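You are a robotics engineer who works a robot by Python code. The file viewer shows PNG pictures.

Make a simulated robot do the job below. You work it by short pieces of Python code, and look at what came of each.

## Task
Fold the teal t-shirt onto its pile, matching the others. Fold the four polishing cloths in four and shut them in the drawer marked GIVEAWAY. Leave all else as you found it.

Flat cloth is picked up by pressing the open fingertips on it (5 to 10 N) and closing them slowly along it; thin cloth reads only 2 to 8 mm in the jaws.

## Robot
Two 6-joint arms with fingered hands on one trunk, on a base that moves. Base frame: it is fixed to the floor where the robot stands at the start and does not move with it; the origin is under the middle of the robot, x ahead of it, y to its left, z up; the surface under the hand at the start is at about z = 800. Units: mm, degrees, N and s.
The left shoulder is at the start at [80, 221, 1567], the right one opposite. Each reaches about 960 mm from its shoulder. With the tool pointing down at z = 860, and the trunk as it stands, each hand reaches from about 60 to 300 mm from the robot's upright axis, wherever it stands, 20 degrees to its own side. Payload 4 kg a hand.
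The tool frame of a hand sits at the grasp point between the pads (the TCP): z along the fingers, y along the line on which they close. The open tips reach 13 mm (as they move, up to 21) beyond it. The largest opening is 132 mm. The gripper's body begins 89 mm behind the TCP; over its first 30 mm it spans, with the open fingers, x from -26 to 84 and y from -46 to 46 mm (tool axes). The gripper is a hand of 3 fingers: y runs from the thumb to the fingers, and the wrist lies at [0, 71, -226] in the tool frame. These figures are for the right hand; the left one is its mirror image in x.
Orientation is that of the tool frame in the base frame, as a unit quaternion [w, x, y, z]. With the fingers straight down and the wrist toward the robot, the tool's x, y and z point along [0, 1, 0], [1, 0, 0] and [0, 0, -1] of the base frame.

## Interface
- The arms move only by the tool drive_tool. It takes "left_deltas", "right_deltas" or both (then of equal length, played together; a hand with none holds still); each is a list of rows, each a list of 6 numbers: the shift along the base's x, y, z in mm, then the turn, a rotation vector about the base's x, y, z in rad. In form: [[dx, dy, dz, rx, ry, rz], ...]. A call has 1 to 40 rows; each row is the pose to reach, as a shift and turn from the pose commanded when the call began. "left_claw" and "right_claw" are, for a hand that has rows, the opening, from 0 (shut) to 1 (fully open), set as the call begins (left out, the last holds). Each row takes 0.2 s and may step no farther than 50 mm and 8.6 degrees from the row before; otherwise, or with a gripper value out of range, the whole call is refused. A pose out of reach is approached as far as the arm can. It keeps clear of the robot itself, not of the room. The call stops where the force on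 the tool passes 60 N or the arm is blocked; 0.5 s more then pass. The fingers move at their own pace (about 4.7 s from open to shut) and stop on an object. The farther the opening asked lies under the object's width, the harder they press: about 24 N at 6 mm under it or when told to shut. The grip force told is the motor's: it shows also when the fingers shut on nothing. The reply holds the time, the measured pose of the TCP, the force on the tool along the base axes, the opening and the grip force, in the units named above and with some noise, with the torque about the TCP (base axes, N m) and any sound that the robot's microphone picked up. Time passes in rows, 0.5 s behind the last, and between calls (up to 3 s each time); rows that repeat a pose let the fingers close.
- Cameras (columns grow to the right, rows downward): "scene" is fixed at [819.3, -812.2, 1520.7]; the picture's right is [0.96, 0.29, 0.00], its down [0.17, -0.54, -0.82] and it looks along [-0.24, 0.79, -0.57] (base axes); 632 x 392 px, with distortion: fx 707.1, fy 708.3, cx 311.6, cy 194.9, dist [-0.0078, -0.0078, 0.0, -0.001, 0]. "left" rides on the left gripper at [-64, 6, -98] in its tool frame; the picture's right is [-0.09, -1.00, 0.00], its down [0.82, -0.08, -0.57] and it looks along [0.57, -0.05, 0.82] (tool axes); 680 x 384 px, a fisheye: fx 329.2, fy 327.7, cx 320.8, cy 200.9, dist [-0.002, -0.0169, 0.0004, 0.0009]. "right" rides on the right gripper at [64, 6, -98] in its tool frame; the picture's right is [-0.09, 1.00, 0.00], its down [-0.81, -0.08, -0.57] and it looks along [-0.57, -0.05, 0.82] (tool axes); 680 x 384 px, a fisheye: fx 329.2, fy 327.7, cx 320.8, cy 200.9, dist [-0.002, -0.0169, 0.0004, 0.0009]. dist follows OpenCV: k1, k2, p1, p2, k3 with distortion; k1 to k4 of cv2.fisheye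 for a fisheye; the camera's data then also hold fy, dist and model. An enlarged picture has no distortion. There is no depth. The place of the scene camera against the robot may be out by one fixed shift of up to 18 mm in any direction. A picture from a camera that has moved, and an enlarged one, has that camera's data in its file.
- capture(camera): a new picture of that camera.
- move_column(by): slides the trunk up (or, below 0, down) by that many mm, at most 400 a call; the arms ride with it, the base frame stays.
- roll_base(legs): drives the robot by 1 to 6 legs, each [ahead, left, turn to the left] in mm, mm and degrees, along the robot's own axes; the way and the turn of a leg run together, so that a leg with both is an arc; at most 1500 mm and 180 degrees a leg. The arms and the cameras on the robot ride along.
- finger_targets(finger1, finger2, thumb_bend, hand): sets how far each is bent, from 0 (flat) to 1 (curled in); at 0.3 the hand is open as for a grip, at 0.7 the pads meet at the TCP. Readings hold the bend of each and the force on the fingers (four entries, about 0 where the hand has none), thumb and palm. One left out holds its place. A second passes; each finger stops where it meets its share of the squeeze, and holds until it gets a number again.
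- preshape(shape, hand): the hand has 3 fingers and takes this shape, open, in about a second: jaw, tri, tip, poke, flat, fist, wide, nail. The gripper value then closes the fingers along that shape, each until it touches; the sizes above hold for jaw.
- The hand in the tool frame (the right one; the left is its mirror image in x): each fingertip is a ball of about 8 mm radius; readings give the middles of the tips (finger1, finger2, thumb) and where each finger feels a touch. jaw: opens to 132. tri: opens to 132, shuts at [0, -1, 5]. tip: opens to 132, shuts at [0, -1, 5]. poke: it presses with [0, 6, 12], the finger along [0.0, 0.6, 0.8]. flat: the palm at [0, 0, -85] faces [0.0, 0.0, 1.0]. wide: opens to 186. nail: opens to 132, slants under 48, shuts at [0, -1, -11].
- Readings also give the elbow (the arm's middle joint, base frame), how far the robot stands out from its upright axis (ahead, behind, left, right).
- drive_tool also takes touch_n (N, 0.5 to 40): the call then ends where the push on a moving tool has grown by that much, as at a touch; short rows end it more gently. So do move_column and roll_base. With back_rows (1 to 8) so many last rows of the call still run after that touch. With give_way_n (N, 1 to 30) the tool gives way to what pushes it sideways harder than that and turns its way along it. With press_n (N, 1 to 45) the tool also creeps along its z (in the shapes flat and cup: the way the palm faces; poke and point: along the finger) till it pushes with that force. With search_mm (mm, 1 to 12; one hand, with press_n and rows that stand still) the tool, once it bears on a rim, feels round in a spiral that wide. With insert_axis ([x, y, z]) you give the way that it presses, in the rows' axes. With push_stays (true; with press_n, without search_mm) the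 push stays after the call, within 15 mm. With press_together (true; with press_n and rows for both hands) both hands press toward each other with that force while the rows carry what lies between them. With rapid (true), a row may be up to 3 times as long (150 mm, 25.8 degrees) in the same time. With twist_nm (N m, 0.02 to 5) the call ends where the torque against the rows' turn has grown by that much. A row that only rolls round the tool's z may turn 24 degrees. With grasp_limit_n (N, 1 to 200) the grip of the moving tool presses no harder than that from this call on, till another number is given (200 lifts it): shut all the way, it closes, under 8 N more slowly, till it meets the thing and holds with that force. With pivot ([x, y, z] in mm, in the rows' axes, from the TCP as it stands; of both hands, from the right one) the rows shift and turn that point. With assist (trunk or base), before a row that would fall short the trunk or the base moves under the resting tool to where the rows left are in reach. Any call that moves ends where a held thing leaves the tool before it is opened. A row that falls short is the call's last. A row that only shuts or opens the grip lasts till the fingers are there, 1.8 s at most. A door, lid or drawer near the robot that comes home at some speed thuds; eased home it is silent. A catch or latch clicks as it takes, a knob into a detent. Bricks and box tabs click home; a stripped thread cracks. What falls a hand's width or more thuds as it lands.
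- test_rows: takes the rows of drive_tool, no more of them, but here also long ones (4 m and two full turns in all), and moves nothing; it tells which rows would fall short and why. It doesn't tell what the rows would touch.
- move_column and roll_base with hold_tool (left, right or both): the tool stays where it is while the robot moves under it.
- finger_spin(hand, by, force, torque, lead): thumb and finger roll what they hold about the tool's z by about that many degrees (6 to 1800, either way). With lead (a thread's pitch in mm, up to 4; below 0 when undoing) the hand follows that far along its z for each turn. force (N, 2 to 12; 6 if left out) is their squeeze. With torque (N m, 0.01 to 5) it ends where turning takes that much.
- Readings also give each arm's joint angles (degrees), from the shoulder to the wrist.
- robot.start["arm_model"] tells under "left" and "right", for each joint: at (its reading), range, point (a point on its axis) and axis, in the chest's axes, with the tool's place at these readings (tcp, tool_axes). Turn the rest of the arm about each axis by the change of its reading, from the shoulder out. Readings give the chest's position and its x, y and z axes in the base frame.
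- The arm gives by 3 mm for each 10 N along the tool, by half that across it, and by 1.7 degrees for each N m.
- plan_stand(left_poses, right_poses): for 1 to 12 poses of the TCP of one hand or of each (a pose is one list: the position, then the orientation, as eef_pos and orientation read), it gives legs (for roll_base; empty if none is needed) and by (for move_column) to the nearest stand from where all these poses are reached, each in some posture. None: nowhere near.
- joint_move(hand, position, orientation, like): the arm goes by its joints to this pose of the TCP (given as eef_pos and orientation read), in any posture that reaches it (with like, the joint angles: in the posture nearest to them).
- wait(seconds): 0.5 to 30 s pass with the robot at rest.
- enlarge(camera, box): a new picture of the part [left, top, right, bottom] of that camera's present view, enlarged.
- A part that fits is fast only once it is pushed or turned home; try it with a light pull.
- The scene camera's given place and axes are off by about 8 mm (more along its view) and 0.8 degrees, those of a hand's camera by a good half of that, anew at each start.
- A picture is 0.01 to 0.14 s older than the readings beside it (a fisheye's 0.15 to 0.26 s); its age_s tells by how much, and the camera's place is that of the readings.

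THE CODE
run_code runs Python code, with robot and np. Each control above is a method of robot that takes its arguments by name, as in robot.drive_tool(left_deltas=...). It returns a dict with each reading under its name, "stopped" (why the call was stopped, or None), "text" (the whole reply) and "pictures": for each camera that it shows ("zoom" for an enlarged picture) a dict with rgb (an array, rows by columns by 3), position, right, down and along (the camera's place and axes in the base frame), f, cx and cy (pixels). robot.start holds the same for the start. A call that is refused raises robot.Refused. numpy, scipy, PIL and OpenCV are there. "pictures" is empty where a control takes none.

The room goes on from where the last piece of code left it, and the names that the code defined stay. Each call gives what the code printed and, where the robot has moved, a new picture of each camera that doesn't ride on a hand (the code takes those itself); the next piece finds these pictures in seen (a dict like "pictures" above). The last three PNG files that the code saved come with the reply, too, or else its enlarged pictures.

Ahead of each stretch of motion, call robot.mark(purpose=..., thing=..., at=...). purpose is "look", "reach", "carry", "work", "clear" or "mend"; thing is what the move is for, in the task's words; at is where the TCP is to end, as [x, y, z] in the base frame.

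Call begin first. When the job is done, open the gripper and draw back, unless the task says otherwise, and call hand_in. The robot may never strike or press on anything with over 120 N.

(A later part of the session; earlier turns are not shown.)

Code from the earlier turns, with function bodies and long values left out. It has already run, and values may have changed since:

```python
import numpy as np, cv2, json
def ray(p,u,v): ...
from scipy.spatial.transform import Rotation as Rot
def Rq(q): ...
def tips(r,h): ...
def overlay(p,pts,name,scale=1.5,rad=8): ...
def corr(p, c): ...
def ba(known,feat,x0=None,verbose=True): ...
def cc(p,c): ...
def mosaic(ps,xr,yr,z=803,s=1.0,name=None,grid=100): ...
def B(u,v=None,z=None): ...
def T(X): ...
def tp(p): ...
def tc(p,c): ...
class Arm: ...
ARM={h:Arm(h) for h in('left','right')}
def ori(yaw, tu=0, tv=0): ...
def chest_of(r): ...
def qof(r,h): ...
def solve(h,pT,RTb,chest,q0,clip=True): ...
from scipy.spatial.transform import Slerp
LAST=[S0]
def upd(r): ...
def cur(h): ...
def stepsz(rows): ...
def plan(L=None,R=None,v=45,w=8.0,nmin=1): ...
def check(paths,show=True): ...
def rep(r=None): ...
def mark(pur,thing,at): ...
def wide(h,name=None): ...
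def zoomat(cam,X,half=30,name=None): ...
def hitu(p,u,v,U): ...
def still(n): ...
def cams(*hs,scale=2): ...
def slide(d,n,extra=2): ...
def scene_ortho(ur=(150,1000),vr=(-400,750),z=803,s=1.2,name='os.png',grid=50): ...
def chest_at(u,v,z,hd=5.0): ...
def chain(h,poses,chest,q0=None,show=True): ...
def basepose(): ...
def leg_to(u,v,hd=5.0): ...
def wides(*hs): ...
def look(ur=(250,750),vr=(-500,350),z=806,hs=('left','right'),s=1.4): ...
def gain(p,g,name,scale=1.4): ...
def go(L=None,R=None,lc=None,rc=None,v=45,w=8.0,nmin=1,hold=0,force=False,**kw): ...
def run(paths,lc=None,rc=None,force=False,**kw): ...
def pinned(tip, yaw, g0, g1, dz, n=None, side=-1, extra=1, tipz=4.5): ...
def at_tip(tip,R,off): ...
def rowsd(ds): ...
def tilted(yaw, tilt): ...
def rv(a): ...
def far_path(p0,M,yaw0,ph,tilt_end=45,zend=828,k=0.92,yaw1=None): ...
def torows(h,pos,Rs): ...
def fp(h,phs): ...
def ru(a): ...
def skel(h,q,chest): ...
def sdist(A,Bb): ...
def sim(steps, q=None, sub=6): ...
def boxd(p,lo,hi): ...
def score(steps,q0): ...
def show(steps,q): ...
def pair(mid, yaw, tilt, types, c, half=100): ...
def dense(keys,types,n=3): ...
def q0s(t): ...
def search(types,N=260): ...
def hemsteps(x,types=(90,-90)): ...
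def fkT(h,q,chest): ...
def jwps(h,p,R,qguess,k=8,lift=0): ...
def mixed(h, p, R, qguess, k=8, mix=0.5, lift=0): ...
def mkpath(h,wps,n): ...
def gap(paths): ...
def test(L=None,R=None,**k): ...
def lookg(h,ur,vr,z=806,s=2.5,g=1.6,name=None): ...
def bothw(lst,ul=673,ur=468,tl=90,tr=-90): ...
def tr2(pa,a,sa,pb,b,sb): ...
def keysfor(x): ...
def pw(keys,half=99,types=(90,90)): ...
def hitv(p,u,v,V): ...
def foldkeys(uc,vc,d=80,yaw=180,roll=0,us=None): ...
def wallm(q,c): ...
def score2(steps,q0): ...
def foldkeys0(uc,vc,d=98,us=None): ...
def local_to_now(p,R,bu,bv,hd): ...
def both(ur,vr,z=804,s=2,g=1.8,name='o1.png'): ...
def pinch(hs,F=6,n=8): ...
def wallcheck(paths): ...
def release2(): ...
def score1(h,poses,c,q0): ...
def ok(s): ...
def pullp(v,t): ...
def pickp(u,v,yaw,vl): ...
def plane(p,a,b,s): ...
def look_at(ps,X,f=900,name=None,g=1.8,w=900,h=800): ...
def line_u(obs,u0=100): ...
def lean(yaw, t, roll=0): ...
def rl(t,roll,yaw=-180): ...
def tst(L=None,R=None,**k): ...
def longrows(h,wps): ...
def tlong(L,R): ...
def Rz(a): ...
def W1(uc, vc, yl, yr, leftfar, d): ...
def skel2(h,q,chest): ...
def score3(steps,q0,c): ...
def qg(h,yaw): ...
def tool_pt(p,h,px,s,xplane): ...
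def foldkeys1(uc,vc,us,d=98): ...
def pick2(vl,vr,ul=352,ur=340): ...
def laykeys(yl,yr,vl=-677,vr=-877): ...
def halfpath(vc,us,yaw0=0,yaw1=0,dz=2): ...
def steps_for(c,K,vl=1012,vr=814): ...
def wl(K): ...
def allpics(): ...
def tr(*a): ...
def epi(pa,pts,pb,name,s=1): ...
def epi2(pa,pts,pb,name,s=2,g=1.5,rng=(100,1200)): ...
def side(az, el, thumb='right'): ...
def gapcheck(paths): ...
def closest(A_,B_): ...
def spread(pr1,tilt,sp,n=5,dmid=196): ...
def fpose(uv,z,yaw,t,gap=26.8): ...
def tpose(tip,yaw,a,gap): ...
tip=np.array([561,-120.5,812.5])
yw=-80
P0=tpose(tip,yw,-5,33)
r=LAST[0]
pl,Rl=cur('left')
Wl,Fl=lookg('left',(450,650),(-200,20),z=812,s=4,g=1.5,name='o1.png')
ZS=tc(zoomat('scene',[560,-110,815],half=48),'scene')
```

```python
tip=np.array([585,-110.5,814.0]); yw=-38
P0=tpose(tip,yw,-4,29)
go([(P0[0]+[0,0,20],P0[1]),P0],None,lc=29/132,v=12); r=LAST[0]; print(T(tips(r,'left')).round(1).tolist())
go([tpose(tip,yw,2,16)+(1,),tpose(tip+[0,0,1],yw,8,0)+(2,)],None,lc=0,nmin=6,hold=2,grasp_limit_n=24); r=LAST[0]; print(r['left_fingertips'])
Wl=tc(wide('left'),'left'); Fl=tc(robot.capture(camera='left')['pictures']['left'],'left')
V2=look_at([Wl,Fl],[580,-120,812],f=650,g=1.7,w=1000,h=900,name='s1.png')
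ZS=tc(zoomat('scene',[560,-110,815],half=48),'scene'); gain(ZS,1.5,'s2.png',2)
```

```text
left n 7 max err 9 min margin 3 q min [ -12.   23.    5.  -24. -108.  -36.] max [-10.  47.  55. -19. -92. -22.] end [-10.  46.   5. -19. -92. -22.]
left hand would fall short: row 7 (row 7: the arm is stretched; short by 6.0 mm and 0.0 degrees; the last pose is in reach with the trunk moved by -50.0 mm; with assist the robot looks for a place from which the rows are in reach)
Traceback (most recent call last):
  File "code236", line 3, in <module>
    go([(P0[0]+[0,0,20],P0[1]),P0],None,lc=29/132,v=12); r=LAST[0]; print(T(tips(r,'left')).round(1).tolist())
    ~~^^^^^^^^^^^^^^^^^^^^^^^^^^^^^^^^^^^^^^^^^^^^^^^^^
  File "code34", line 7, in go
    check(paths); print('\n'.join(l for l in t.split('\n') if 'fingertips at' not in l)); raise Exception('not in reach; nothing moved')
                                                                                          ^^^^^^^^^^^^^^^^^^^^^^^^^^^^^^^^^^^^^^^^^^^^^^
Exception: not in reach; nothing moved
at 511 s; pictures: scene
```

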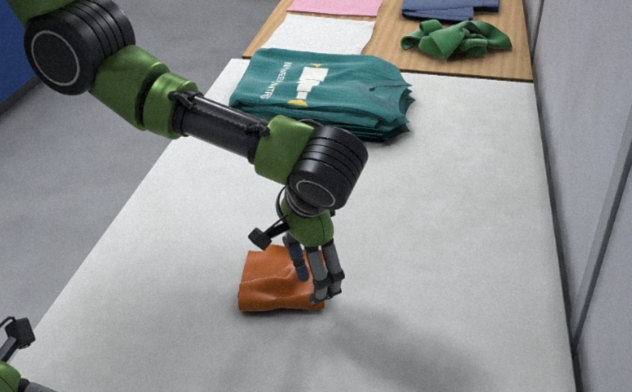

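```python
tip=np.array([586,-109.5,813.5]); yw=-42
P0=tpose(tip,yw,1,29); print(tst([(P0[0]+[0,0,20],P0[1]),P0],None,v=12))
go([(P0[0]+[0,0,20],P0[1]),P0],None,lc=29/132,v=12); r=LAST[0]; print(T(tips(r,'left')).round(1).tolist())
go([tpose(tip,yw,3,16)+(1,),tpose(tip+[0,0,1],yw,8,0)+(2,)],None,lc=0,nmin=6,hold=2,grasp_limit_n=24); r=LAST[0]; print(r['left_fingertips'])
Wl=tc(wide('left'),'left'); Fl=tc(robot.capture(camera='left')['pictures']['left'],'left')
V2=look_at([Wl,Fl],[580,-120,812],f=650,g=1.7,w=1000,h=900,name='s1.png')
ZS=tc(zoomat('scene',[560,-110,815],half=48),'scene'); gain(ZS,1.5,'s2.png',2)
```

```text
every row is in reach
t 512.6 stopped None base [78.2, -297.3, 5.3] chest [82.5, -298.5, 1515.6]
  left [ 603.1 -124.7  818.3] y ['0.74', '-0.67', '0.02'] z ['0.01', '-0.02', '-1.00'] F [0.2, 0.0, 0.8] gap 28.9 grip 0.1 q [ -10.   31.   36.  -20. -101.  -30.]
  right [ 450.  -521.2  939.8] y ['0.71', '-0.00', '0.71'] z ['0.71', '0.00', '-0.71'] F [-0.7, -0.3, -0.4] gap 40.6 grip 0.1 q [ -1. -28. 121.  -0. -88.   1.]
[[612.6, -149.5, 814.1], [628.6, -130.6, 814.4], [585.2, -108.5, 814.6]]
t 514.6 stopped None base [78.2, -297.3, 5.3] chest [82.0, -298.4, 1515.6]
  left [ 591.6 -115.4  820.1] y ['0.74', '-0.66', '0.14'] z ['0.11', '-0.10', '-0.99'] F [0.7, -0.7, 1.3] gap 0.0 grip 23.5 q [  -7.   21.   55.  -18. -101.  -35.]
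  right [ 450.  -521.1  939.8] y ['0.71', '-0.00', '0.71'] z ['0.71', '0.00', '-0.71'] F [-0.5, -0.4, -0.1] gap 40.6 grip 0.0 q [ -1. -28. 121.  -0. -88.   1.]
[[-11.3, 3.9, 7.5], [12.3, 5.1, 6.3], [0.1, -7.2, 5.3]]
at 515 s; pictures: scene, s1.png, s2.png
```

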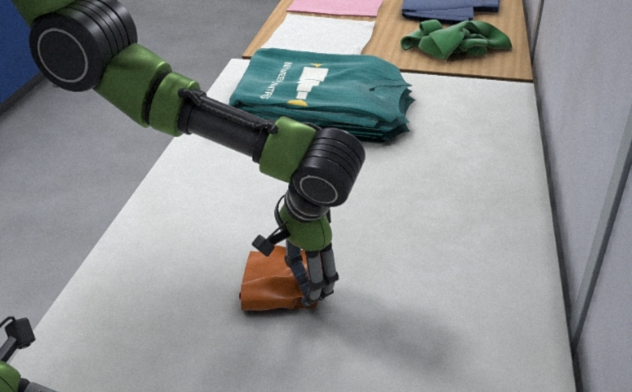

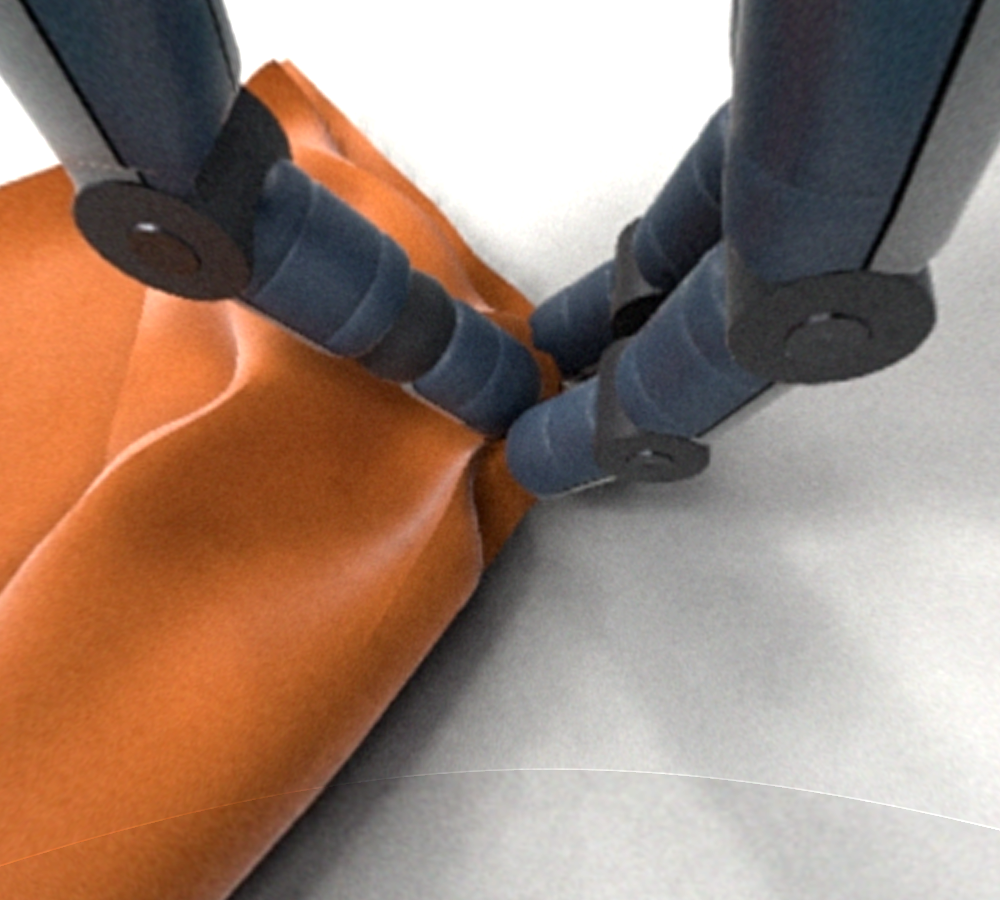

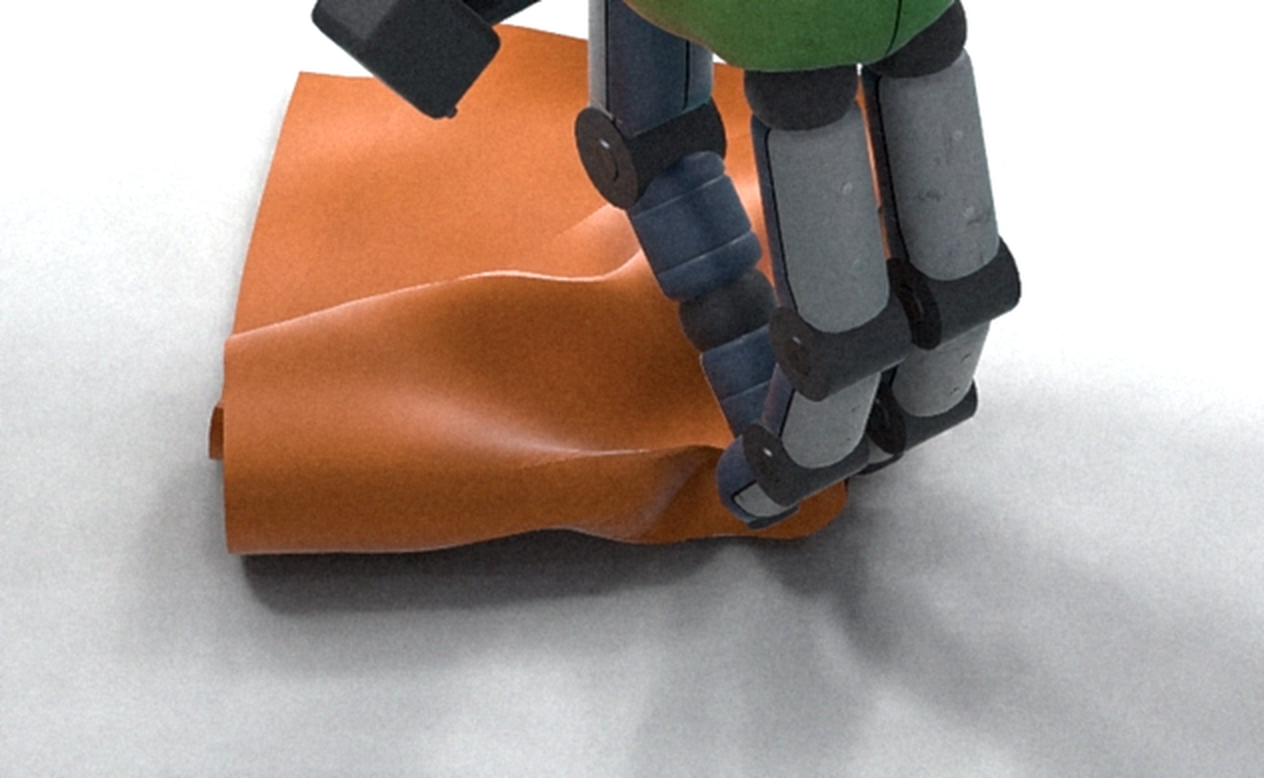

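```python
c=chest_of(LAST[0]); q=qof(LAST[0],'left')
K=[((585,-110,850),ori(-45,14,-10)),((560,-92,900),ori(-62,14,-22)),((535,-72,950),ori(-88,12,-30)),((525,-80,995),ori(-115,20,-24)),((520,-110,1005),ori(-150,24,-10)),((520,-140,1005),ori(-180,24,0))]
q=chain('left',K,c,q)
print(tst(K,None,v=22,w=7))
```

```text
left [ 585 -110  850] [  -5.   12.   73.  -17. -100.  -40.] e 0 m 15 elbow [ 242.  -92. 1157.] wrist [ 578. -119. 1086.]
   left [560 -92 900] [  2.   4.  91. -14. -99. -65.] e 0 m 16 elbow [ 192.  -80. 1144.] wrist [ 536.  -65. 1134.]
   left [535 -72 950] [ 10.  -2. 105.  -8. -91. -95.] e 0 m 24 elbow [ 152.  -80. 1140.] wrist [ 489.  -21. 1176.]
   left [525 -80 995] [   6.  -13.  120.  -11.  -71. -111.] e 0 m 27 elbow [  81.  -89. 1142.] wrist [ 417.  -51. 1204.]
   left [ 520 -110 1005] [  -6.  -21.  123.  -23.  -48. -129.] e 0 m 24 elbow [  31.  -73. 1152.] wrist [ 371. -109. 1189.]
   left [ 520 -140 1005] [ -14.  -22.  123.  -19.  -40. -159.] e 0 m 13 elbow [  30.  -59. 1153.] wrist [ 364. -140. 1182.]
every row is in reach
at 515 s; pictures: scene
```

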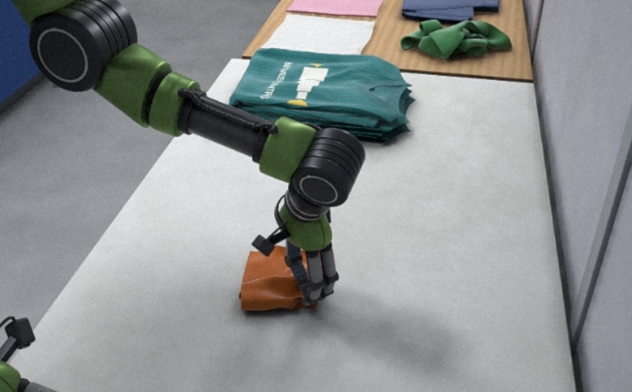

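```python
def pit(yaw,a): return Rz(yaw)@ori(0,a)
K=[((585,-110,850),pit(-44,18)),((562,-92,900),pit(-50,30)),((538,-74,950),pit(-66,38)),((528,-78,998),pit(-95,34)),((525,-100,1008),pit(-135,12))]
q=chain('left',K,c,qof(LAST[0],'left')); print(tst(K,None,v=20,w=7))
mark('mend','orange polishing cloth',K[-1][0])
r=go(K,None,v=20,w=7); print(r['left_fingertips'])
```

```text
left [ 585 -110  850] [  -3.   12.   72.  -14. -101.  -42.] e 0 m 14 elbow [ 247.  -90. 1158.] wrist [ 583. -108. 1086.]
   left [562 -92 900] [   4.    3.   91.   -8. -100.  -55.] e 0 m 15 elbow [ 186.  -79. 1143.] wrist [ 529.  -53. 1131.]
   left [538 -74 950] [  13.    0.  101.   -2. -102.  -79.] e 0 m 13 elbow [ 170.  -74. 1141.] wrist [ 504.    2. 1171.]
   left [528 -78 998] [  10.    6.  104.   -6. -108. -107.] e 0 m 7 elbow [ 204.  -70. 1147.] wrist [ 534.  -11. 1225.]
   left [ 525 -100 1008] [  -5.    2.  111.  -21.  -94. -135.] e 0 m 21 elbow [ 181.  -88. 1143.] wrist [ 509. -116. 1243.]
every row is in reach
t 520.8 stopped None base [78.2, -297.3, 5.3] chest [81.2, -298.3, 1515.6]
  left [ 525.3  -99.9 1007.7] y ['-0.69', '-0.69', '0.21'] z ['-0.15', '-0.15', '-0.98'] F [0.7, 0.0, -1.6] gap 0.0 grip 24.4 q [  -5.    2.  112.  -21.  -94. -135.]
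  right [ 449.9 -521.   939.8] y ['0.71', '-0.00', '0.71'] z ['0.71', '0.00', '-0.71'] F [-1.1, -0.5, -0.7] gap 40.6 grip 0.1 q [ -1. -28. 121.  -0. -88.   1.]
[[-11.9, -2.3, 3.8], [12.3, 5.1, 6.3], [-0.2, -3.9, 3.6]]
at 521 s; pictures: scene
```

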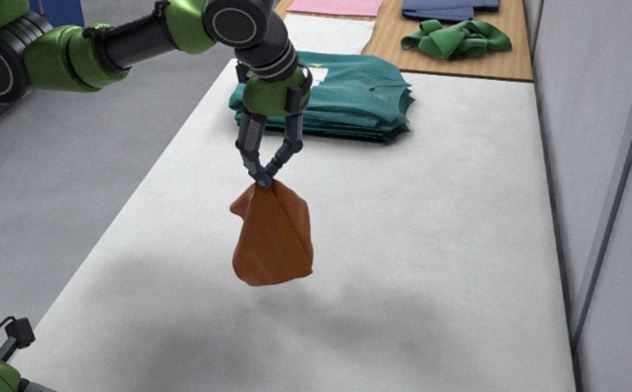

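```python
P=cur('left')[0]
ZS=tc(zoomat('scene',P+[0,0,-85],half=75),'scene'); gain(ZS,1.6,'s1.png',2)
Wl=tc(wide('left'),'left'); Fl=tc(robot.capture(camera='left')['pictures']['left'],'left')
V2=look_at([Wl,Fl],P+[0,0,-80],f=900,g=1.8,w=900,h=900,name='s2.png'); print(Wl['position'])
```

```text
[ 486.2  -52.9 1103. ]
at 521 s; pictures: s1.png, s2.png
```

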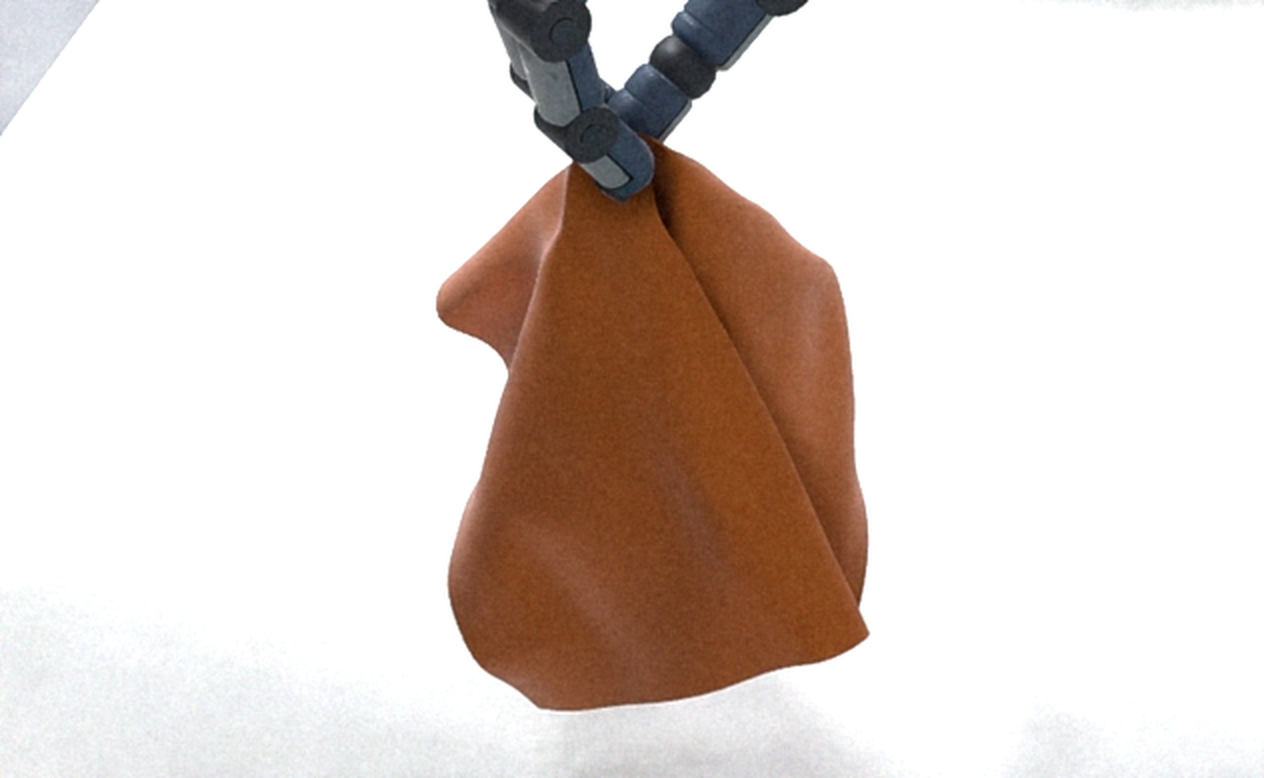

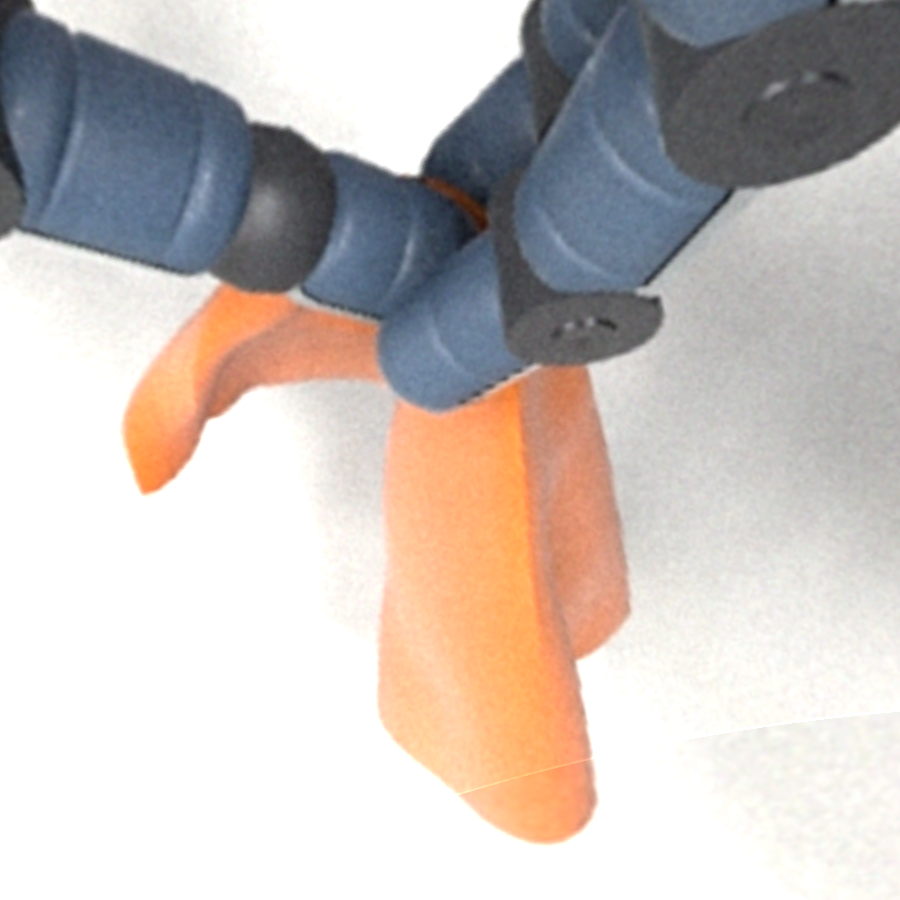

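```python
P=cur('left')[0]+cur('left')[1]@np.array([6,0,5.])
def onsphere(p,u,v,Cn,rad):
    d=ray(p,u,v); d=d/np.linalg.norm(d); o=p['position']-Cn; b=o@d; disc=b*b-(o@o-rad*rad)
    if disc<0: return None
    return [(p['position']+d*t).round(1) for t in(-b-np.sqrt(disc),-b+np.sqrt(disc))]
for px in[(540,708),(868,633),(470,600),(440,300),(830,270)]:
    print(px,[onsphere(ZS,px[0]/2,px[1]/2,P,r_) for r_ in(130,175)])
tr((ZS,440/2,300/2),(V2,550,840)); tr((ZS,830/2,270/2),(V2,145,490)); tr((ZS,455/2,600/2),(V2,625,615))
epi2(ZS,[(540/2,708/2),(868/2,633/2),(866/2,530/2)],V2,'s2.png',s=1,g=1,rng=(700,1200))
ZS=tc(zoomat('scene',P+[0,0,-120],half=50),'scene'); gain(ZS,2.2,'s1.png',2)
```

```text
(540, 708) [None, [array([ 549.1, -274.5,  965.1]), array([ 502.7, -131. ,  831.8])]]
(868, 633) [None, [array([ 620. , -252.5,  980.4]), array([587.9, -90. , 838.8])]]
(470, 600) [[array([ 516.5, -222.2,  948.3]), array([ 492.6, -153.5,  887.8])], [array([ 536.4, -279.6,  998.8]), array([472.7, -96.1, 837.3])]]
(440, 300) [[array([ 517.3, -228.5, 1041.2]), array([455.5, -51.7, 909.6])], [array([ 530.6, -266.6, 1069.6]), array([442.2, -13.6, 881.2])]]
(830, 270) [[array([ 601.8, -204.2, 1044.1]), array([562.8, -18.5, 911.7])], [array([ 610. , -243.5, 1072.1]), array([554.5,  20.8, 883.7])]]
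[459.6 -55.3 912.4] [2.7 2.7]
[567.3 -52.4 933.9] [2.8 2.8]
[ 474.1 -113.8  852.2] [0.3 0.3]
at 521 s; pictures: s2.png, s1.png
```

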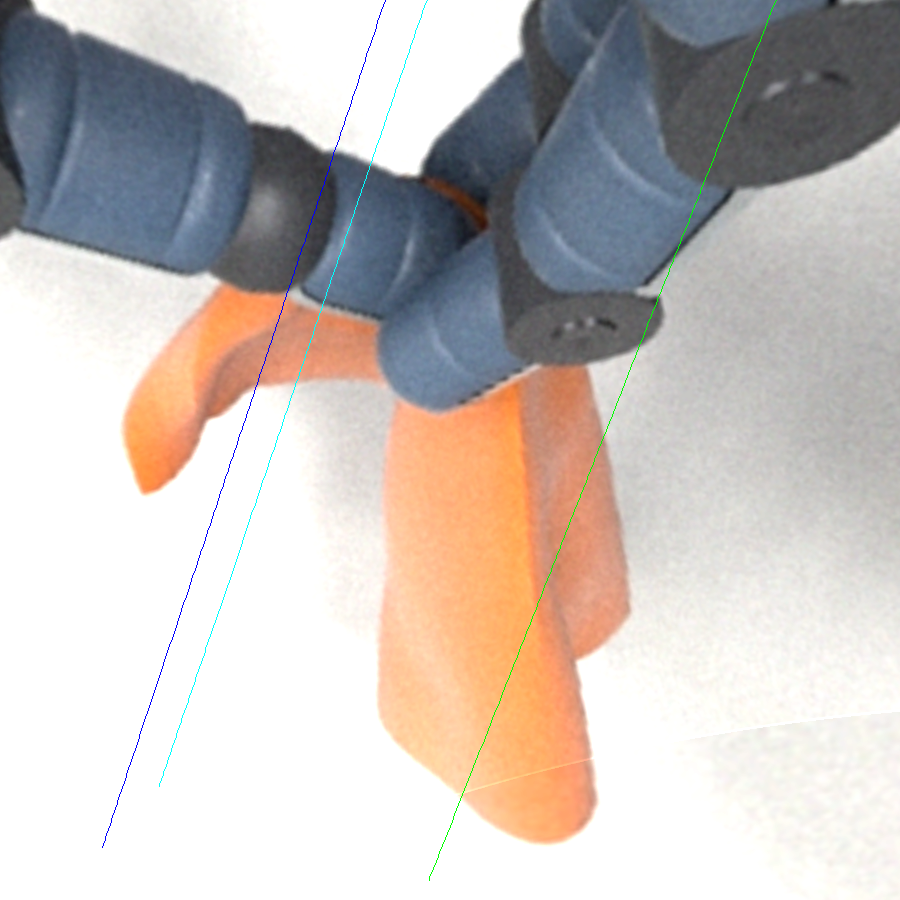

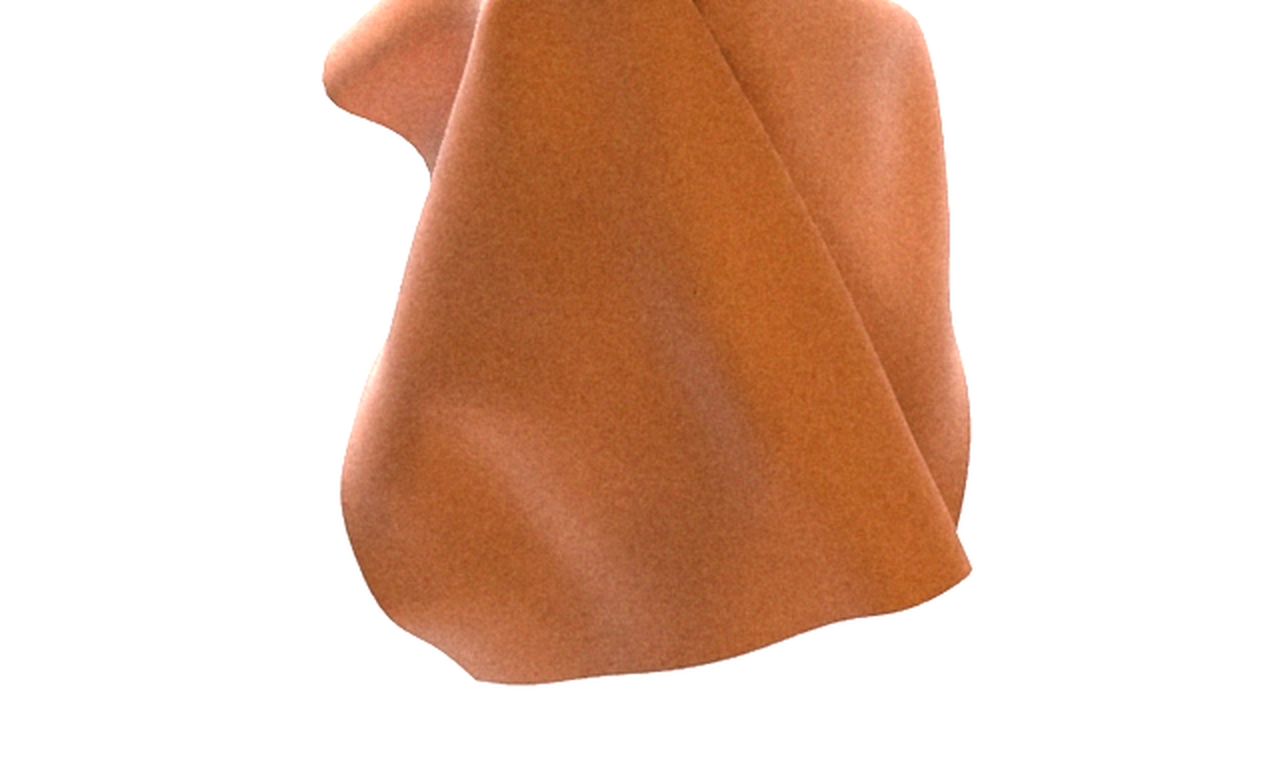

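```python
c=chest_of(LAST[0]); ql=qof(LAST[0],'left'); qr=qof(LAST[0],'right')
for Pl,yw in(((540,-130,1110),-182),((560,-170,1090),-186)):
    q1=chain('left',[(np.array(Pl)*0.5+cur('left')[0]*0.5,pit(-160,0)),(Pl,pit(yw,-8))],c,ql)
    for az,el in((90,45),(75,40),(65,35),(80,25)):
        Rg=side(az,el,'left'); S=np.array(Pl)+Rz(yw+135)@np.array([62,-55,-80])
        q2=chain('right',[(S-Rg[:,2]*60,Rg)],c,np.array([0,-10,110,30,-80,-30.]),show=False); q2,e=solve('right',S,Rg,c,q2)
        print('   ',az,el,S.round(),q2.round(),round(e),round(ARM['right'].margin(q2)),closest(skel('left',q1,c),skel('right',q2,c))[:3])
```

```text
left [ 533. -115. 1059.] [ -10.   -1.  122.  -18.  -85. -155.] e 0 m 17 elbow [ 158.  -88. 1140.] wrist [ 466. -139. 1285.]
   left [ 540 -130 1110] [  -8.   -3.  131.   -4.  -81. -173.] e 9 m -1 elbow [ 151.  -86. 1140.] wrist [ 439. -126. 1324.]
    90 45 [ 542. -213. 1030.] [ -17.   20.   79.   57. -116.   22.] 31 -1 (38, 4, 5)
    75 40 [ 542. -213. 1030.] [ -16.   11.   88.   62. -109.   29.] 0 6 (47, 4, 4)
    65 35 [ 542. -213. 1030.] [-16.   5.  94.  65. -98.  30.] 0 17 (48, 4, 4)
    80 25 [ 542. -213. 1030.] [ -12.   12.   79.   70. -110.   11.] 0 5 (54, 4, 4)
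   left [ 543. -135. 1049.] [ -13.   -0.  119.  -20.  -84. -152.] e 0 m 20 elbow [ 166.  -91. 1141.] wrist [ 476. -159. 1275.]
   left [ 560 -170 1090] [ -13.   -0.  125.   -5.  -77. -173.] e 4 m -1 elbow [ 164.  -91. 1141.] wrist [ 459. -159. 1304.]
    90 45 [ 556. -253. 1010.] [ -12.   20.   75.   54. -116.   15.] 42 -1 (39, 4, 5)
    75 40 [ 556. -253. 1010.] [ -11.   12.   84.   61. -112.   23.] 0 3 (48, 4, 4)
    65 35 [ 556. -253. 1010.] [ -10.    5.   90.   64. -102.   24.] 0 13 (50, 4, 4)
    80 25 [ 556. -253. 1010.] [  -7.   13.   74.   68. -113.    5.] 0 2 (56, 4, 4)
at 521 s; pictures: none, as the robot has not moved
```

```python
Pl=np.array([535,-115,1100.]); yw=-177
Rg=side(75,33,'left'); S=Pl+Rz(yw+135)@np.array([62,-55,-85]); pre=S-Rg[:,2]*65
L=[(Pl*0.5+cur('left')[0]*0.5,pit(-157,2)),(Pl,pit(yw,-6))]
Sr=Slerp([0,1],Rot.from_matrix([cur('right')[1],Rg]))
R=[((490,-400,1005),Sr(0.5).as_matrix()),(pre,Rg)]
print(tst(L,R,v=25,w=6)); rows,paths=plan(L,R,25,6); check(paths); gm=gapcheck(paths); print(gm); assert gm>30
mark('mend','orange polishing cloth',S)
r=go(L,R,rc=0.3,v=25,w=6); print(r['left_fingertips'])
```

```text
right hand would fall short: row 8, 9, 10, 11, 12, 13 (row 8: joint 5 at its end (1 is at the shoulder); short by 9.0 mm and 2.0 degrees; another posture of the arm reaches the last pose; with assist the robot looks for a place fr
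left n 16 max err 0 min margin -0 q min [  -8.   -3.  111.  -21.  -94. -172.] max [  -5.    2.  130.   -7.  -82. -136.] end [  -7.   -3.  130.   -7.  -82. -172.]
right n 16 max err 11 min margin -1 q min [ -10.  -26.   94.    2. -116.    1.] max [ -0.   7. 122.  68. -91.  24.] end [ -10.    7.   94.   68. -112.   24.]
81.4167728060734
left n 16 max err 0 min margin -0 q min [  -8.   -3.  111.  -21.  -94. -172.] max [  -5.    2.  130.   -7.  -82. -136.] end [  -7.   -3.  130.   -7.  -82. -172.]
right n 16 max err 11 min margin -1 q min [ -10.  -26.   94.    2. -116.    1.] max [ -0.   7. 122.  68. -91.  24.] end [ -10.    7.   94.   68. -112.   24.]
right hand would fall short: row 8, 9, 10, 11, 12, 13 (row 8: joint 5 at its end (1 is at the shoulder); short by 9.0 mm and 2.0 degrees; another posture of the arm reaches the last pose; with assist the robot looks for a place from which the rows are in reach)
Traceback (most recent call last):
  File "code243", line 8, in <module>
    r=go(L,R,rc=0.3,v=25,w=6); print(r['left_fingertips'])
  File "code34", line 7, in go
    check(paths); print('\n'.join(l for l in t.split('\n') if 'fingertips at' not in l)); raise Exception('not in reach; nothing moved')
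                                                                                          ^^^^^^^^^^^^^^^^^^^^^^^^^^^^^^^^^^^^^^^^^^^^^^
Exception: not in reach; nothing moved
at 521 s; pictures: scene
```

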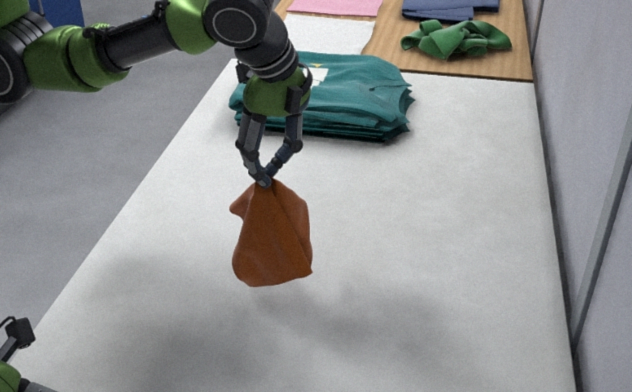

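```python
Pl=np.array([535,-115,1095.]); yw=-175
Rg=side(72,32,'left'); S=Pl+Rz(yw+135)@np.array([62,-55,-85]); pre=S-Rg[:,2]*65
L=[(Pl*0.5+cur('left')[0]*0.5,pit(-156,2)),(Pl,pit(yw,-6))]
Sr=Slerp([0,1],Rot.from_matrix([cur('right')[1],Rg]))
R=[((485,-400,995),rv(14)@Sr(0.5).as_matrix()),(pre,Rg)]
print(tst(L,R,v=25,w=6)); rows,paths=plan(L,R,25,6); check(paths); gm=gapcheck(paths); print(gm); assert gm>30
mark('mend','orange polishing cloth',S)
r=go(L,R,rc=0.3,v=25,w=6); print(r['left_fingertips'])
```

```text
every row is in reach
left n 16 max err 0 min margin 2 q min [  -9.   -3.  111.  -21.  -94. -170.] max [  -5.    2.  129.   -9.  -81. -136.] end [  -8.   -3.  129.   -9.  -81. -170.]
right n 16 max err 0 min margin 6 q min [ -10.  -26.   94.    2. -109.    0.] max [ -1.   5. 122.  68. -90.  24.] end [ -10.    5.   94.   68. -109.   24.]
81.24191757363488
t 525.1 stopped None base [78.2, -297.3, 5.3] chest [82.5, -297.8, 1515.6]
  left [ 535.1 -114.5 1094.9] y ['-0.99', '-0.08', '-0.11'] z ['0.11', '0.01', '-0.99'] F [0.2, 0.4, -0.3] gap 0.0 grip 24.3 q [  -8.   -4.  131.   -9.  -81. -170.]
  right [ 530.4 -249.  1044.7] y ['0.95', '-0.31', '-0.01'] z ['0.26', '0.81', '-0.53'] F [0.0, -2.2, 1.0] gap 40.6 grip 0.0 q [ -10.    4.   96.   68. -109.   24.]
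[[-11.9, -2.3, 3.8], [12.3, 5.1, 6.3], [-0.2, -3.9, 3.6]]
at 525 s; pictures: scene
```

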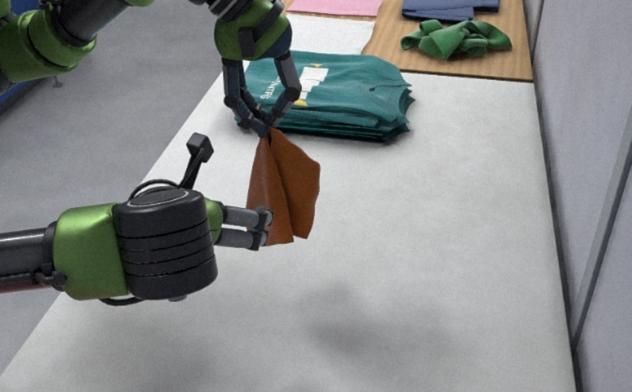

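```python
P=cur('left')[0]
ZS=tc(zoomat('scene',P+[0,0,-95],half=75),'scene'); gain(ZS,1.9,'s1.png',2)
Wr=tc(wide('right'),'right'); Fr=tc(robot.capture(camera='right')['pictures']['right'],'right')
VR=look_at([Wr,Fr],P+[0,-30,-105],f=750,g=1.7,w=1000,h=950,name='s2.png'); print(Wr['position'])
Wl=tc(wide('left'),'left'); Fl=tc(robot.capture(camera='left')['pictures']['left'],'left')
VL=look_at([Wl,Fl],P+[0,0,-100],f=900,g=1.5,w=900,h=800,name='s3.png')
```

```text
[ 518.8 -300.4 1152. ]
at 526 s; pictures: s1.png, s2.png, s3.png
```

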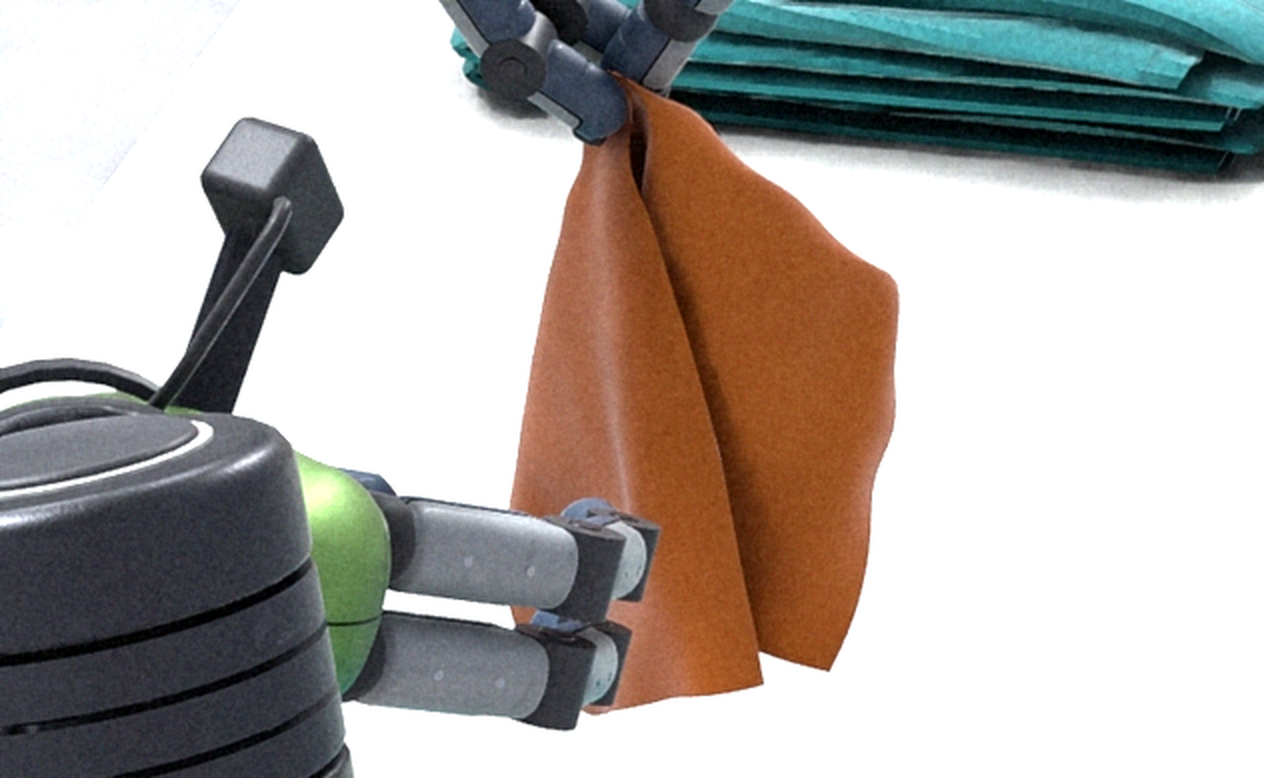

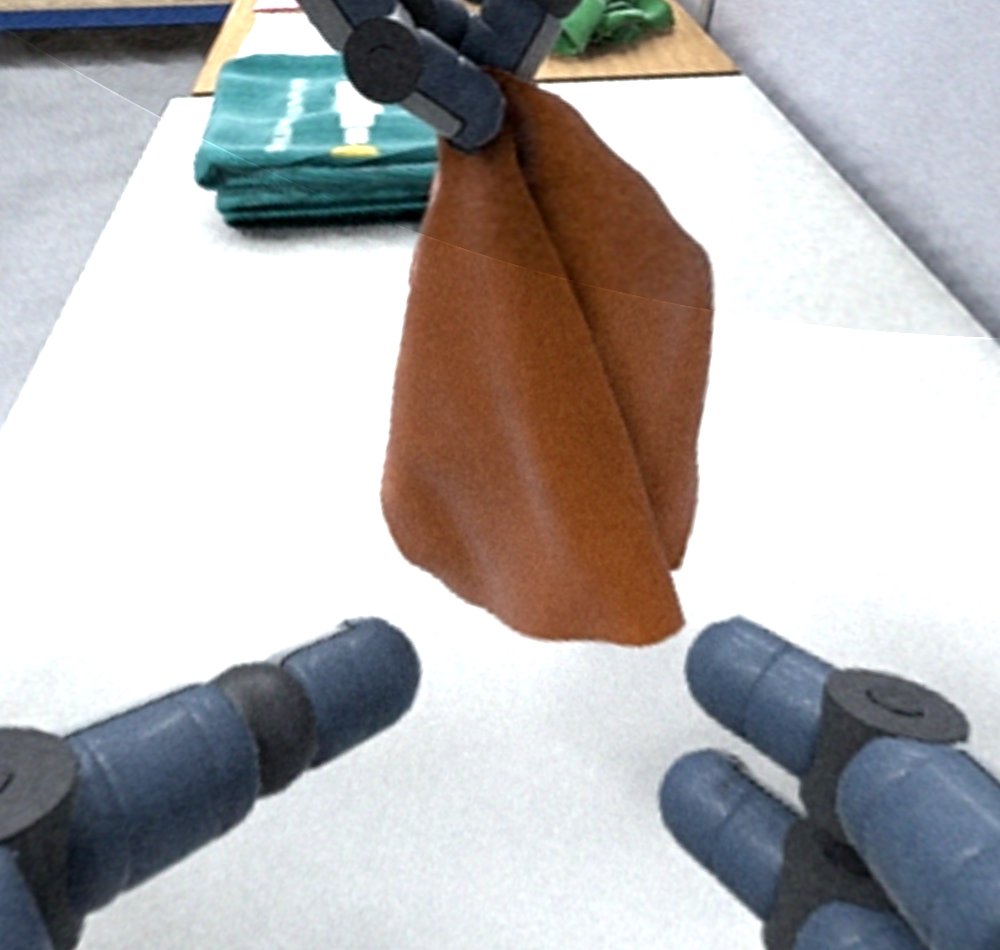

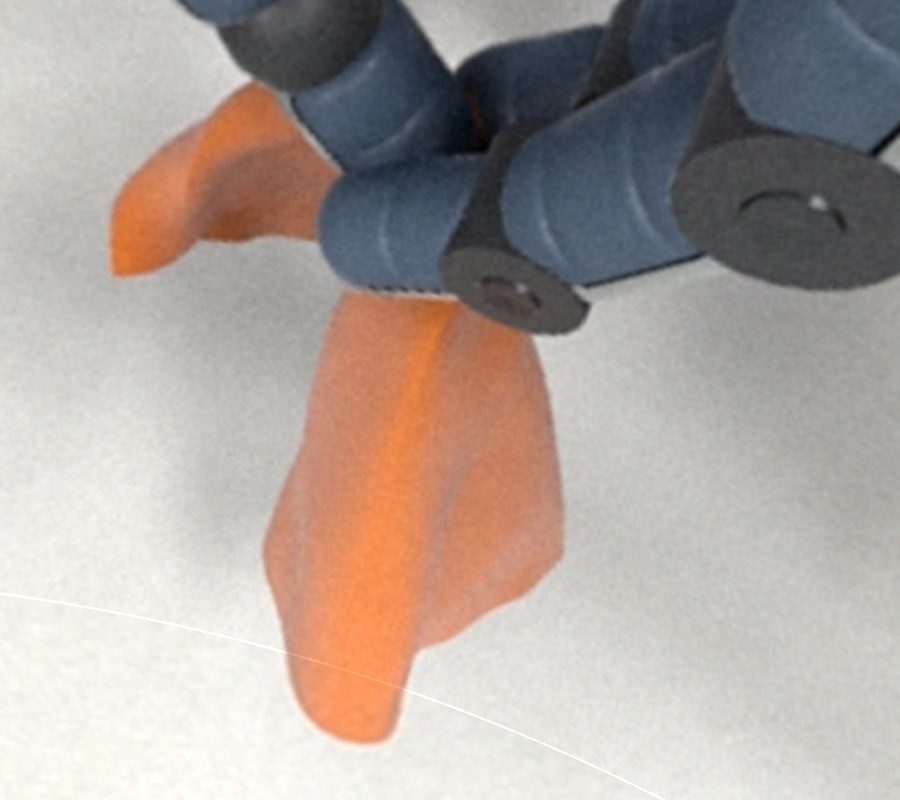

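```python
Sb=tr((ZS,763/2,684/2),(VR,685,628)); Cx=tr((ZS,830/2,670/2),(VR,678,568)); St=tr((ZS,895/2,280/2),(VR,710,262),(VL,115,270))
Pp=P+cur('left')[1]@np.array([6,0,5.]); print([round(np.linalg.norm(x-Pp)) for x in(Sb,Cx,St)])
epi2(ZS,[(763/2,684/2),(700/2,696/2),(600/2,714/2),(725/2,470/2),(680/2,320/2)],VR,'s2.png',s=1,g=1,rng=(700,1100))
Zr=tc(zoomat('right',Sb,half=70),'right'); look_at([Wr,Fr,Zr],Sb,f=1500,g=1.9,w=900,h=800,name='s1.png')
```

```text
[ 583.5 -189.4  969.9] [1.1 1.1]
[ 593.7 -155.6  950.6] [0.2 0.2]
[ 601.2  -99.2 1031.3] [2.1 3.7 2.3]
[146, 155, 90]
at 526 s; pictures: s2.png, s1.png
```

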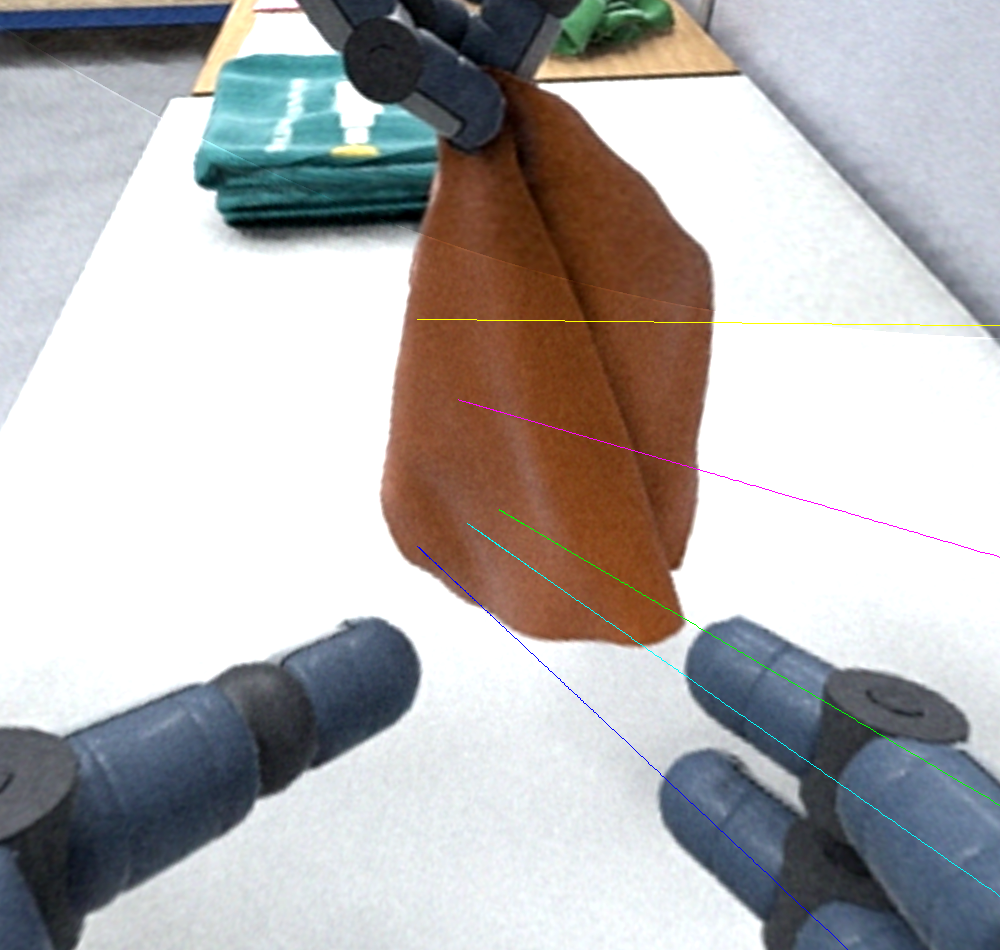

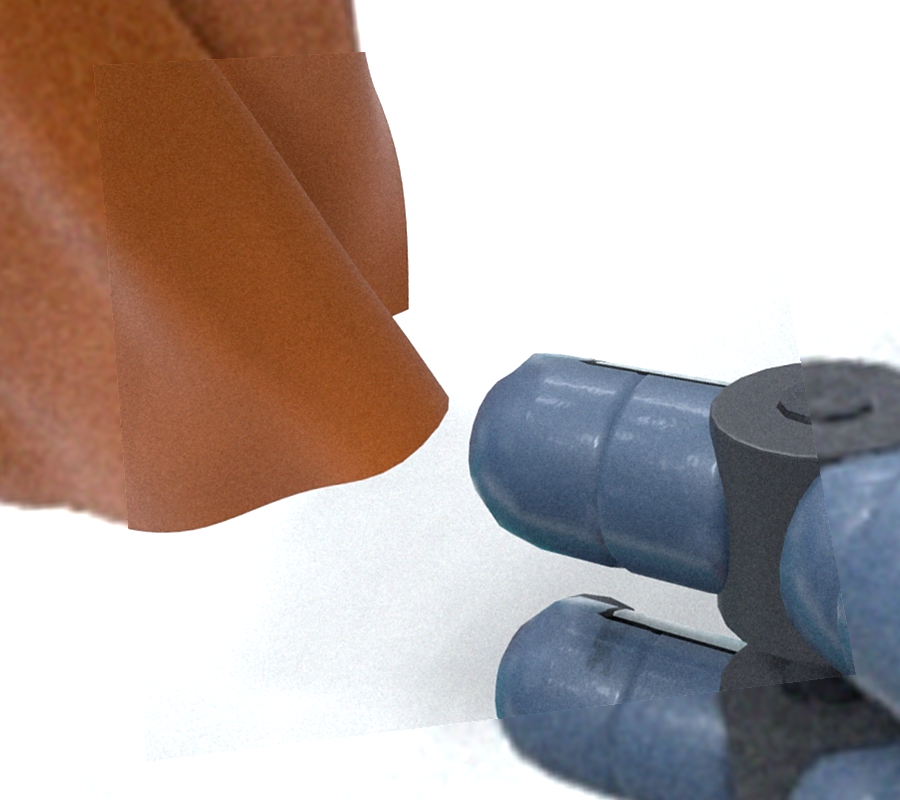

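```python
Rg=side(78,30,'left')
R=[((560,-212,1006),side(75,31,'left')),((575,-183,989),Rg),((574,-170,984),Rg)]
print(tst(None,R,v=14)); rows,paths=plan(None,R,14,8); check(paths); gm=gapcheck(paths); print(gm); assert gm>20
mark('mend','orange polishing cloth',R[-1][0])
r=go(None,R,rc=0.22,v=14); print(T(tips(r,'right')).round(1))
Wr=tc(wide('right'),'right'); Fr=tc(robot.capture(camera='right')['pictures']['right'],'right')
VR=look_at([Wr,Fr],cur('right')[0],f=750,g=1.8,w=1000,h=900,name='s2.png')
ZS=tc(zoomat('scene',cur('right')[0]+[0,0,20],half=55),'scene'); gain(ZS,1.9,'s1.png',2)
```

```text
every row is in reach
right n 11 max err 0 min margin 6 q min [ -17.    5.   64.   65. -109.    9.] max [ -10.   19.   93.   68. -101.   23.] end [ -17.   19.   64.   66. -101.    9.]
55.24424577728374
t 528.8 stopped None base [78.2, -297.3, 5.3] chest [82.8, -297.4, 1515.6]
  left [ 535.2 -114.2 1094.7] y ['-0.99', '-0.08', '-0.11'] z ['0.11', '0.01', '-0.99'] F [-0.3, 0.1, -0.1] gap 0.0 grip 24.0 q [  -8.   -4.  131.   -9.  -81. -170.]
  right [ 573.3 -170.3  983.4] y ['0.98', '-0.21', '0.00'] z ['0.18', '0.85', '-0.50'] F [0.1, -2.6, 0.8] gap 27.8 grip 0.0 q [ -17.   18.   66.   66. -101.    9.]
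[[ 596.8 -165.5  990.7]
 [ 594.8 -176.5  970.7]
 [ 551.5 -162.1  981.3]]
at 529 s; pictures: scene, s2.png, s1.png
```

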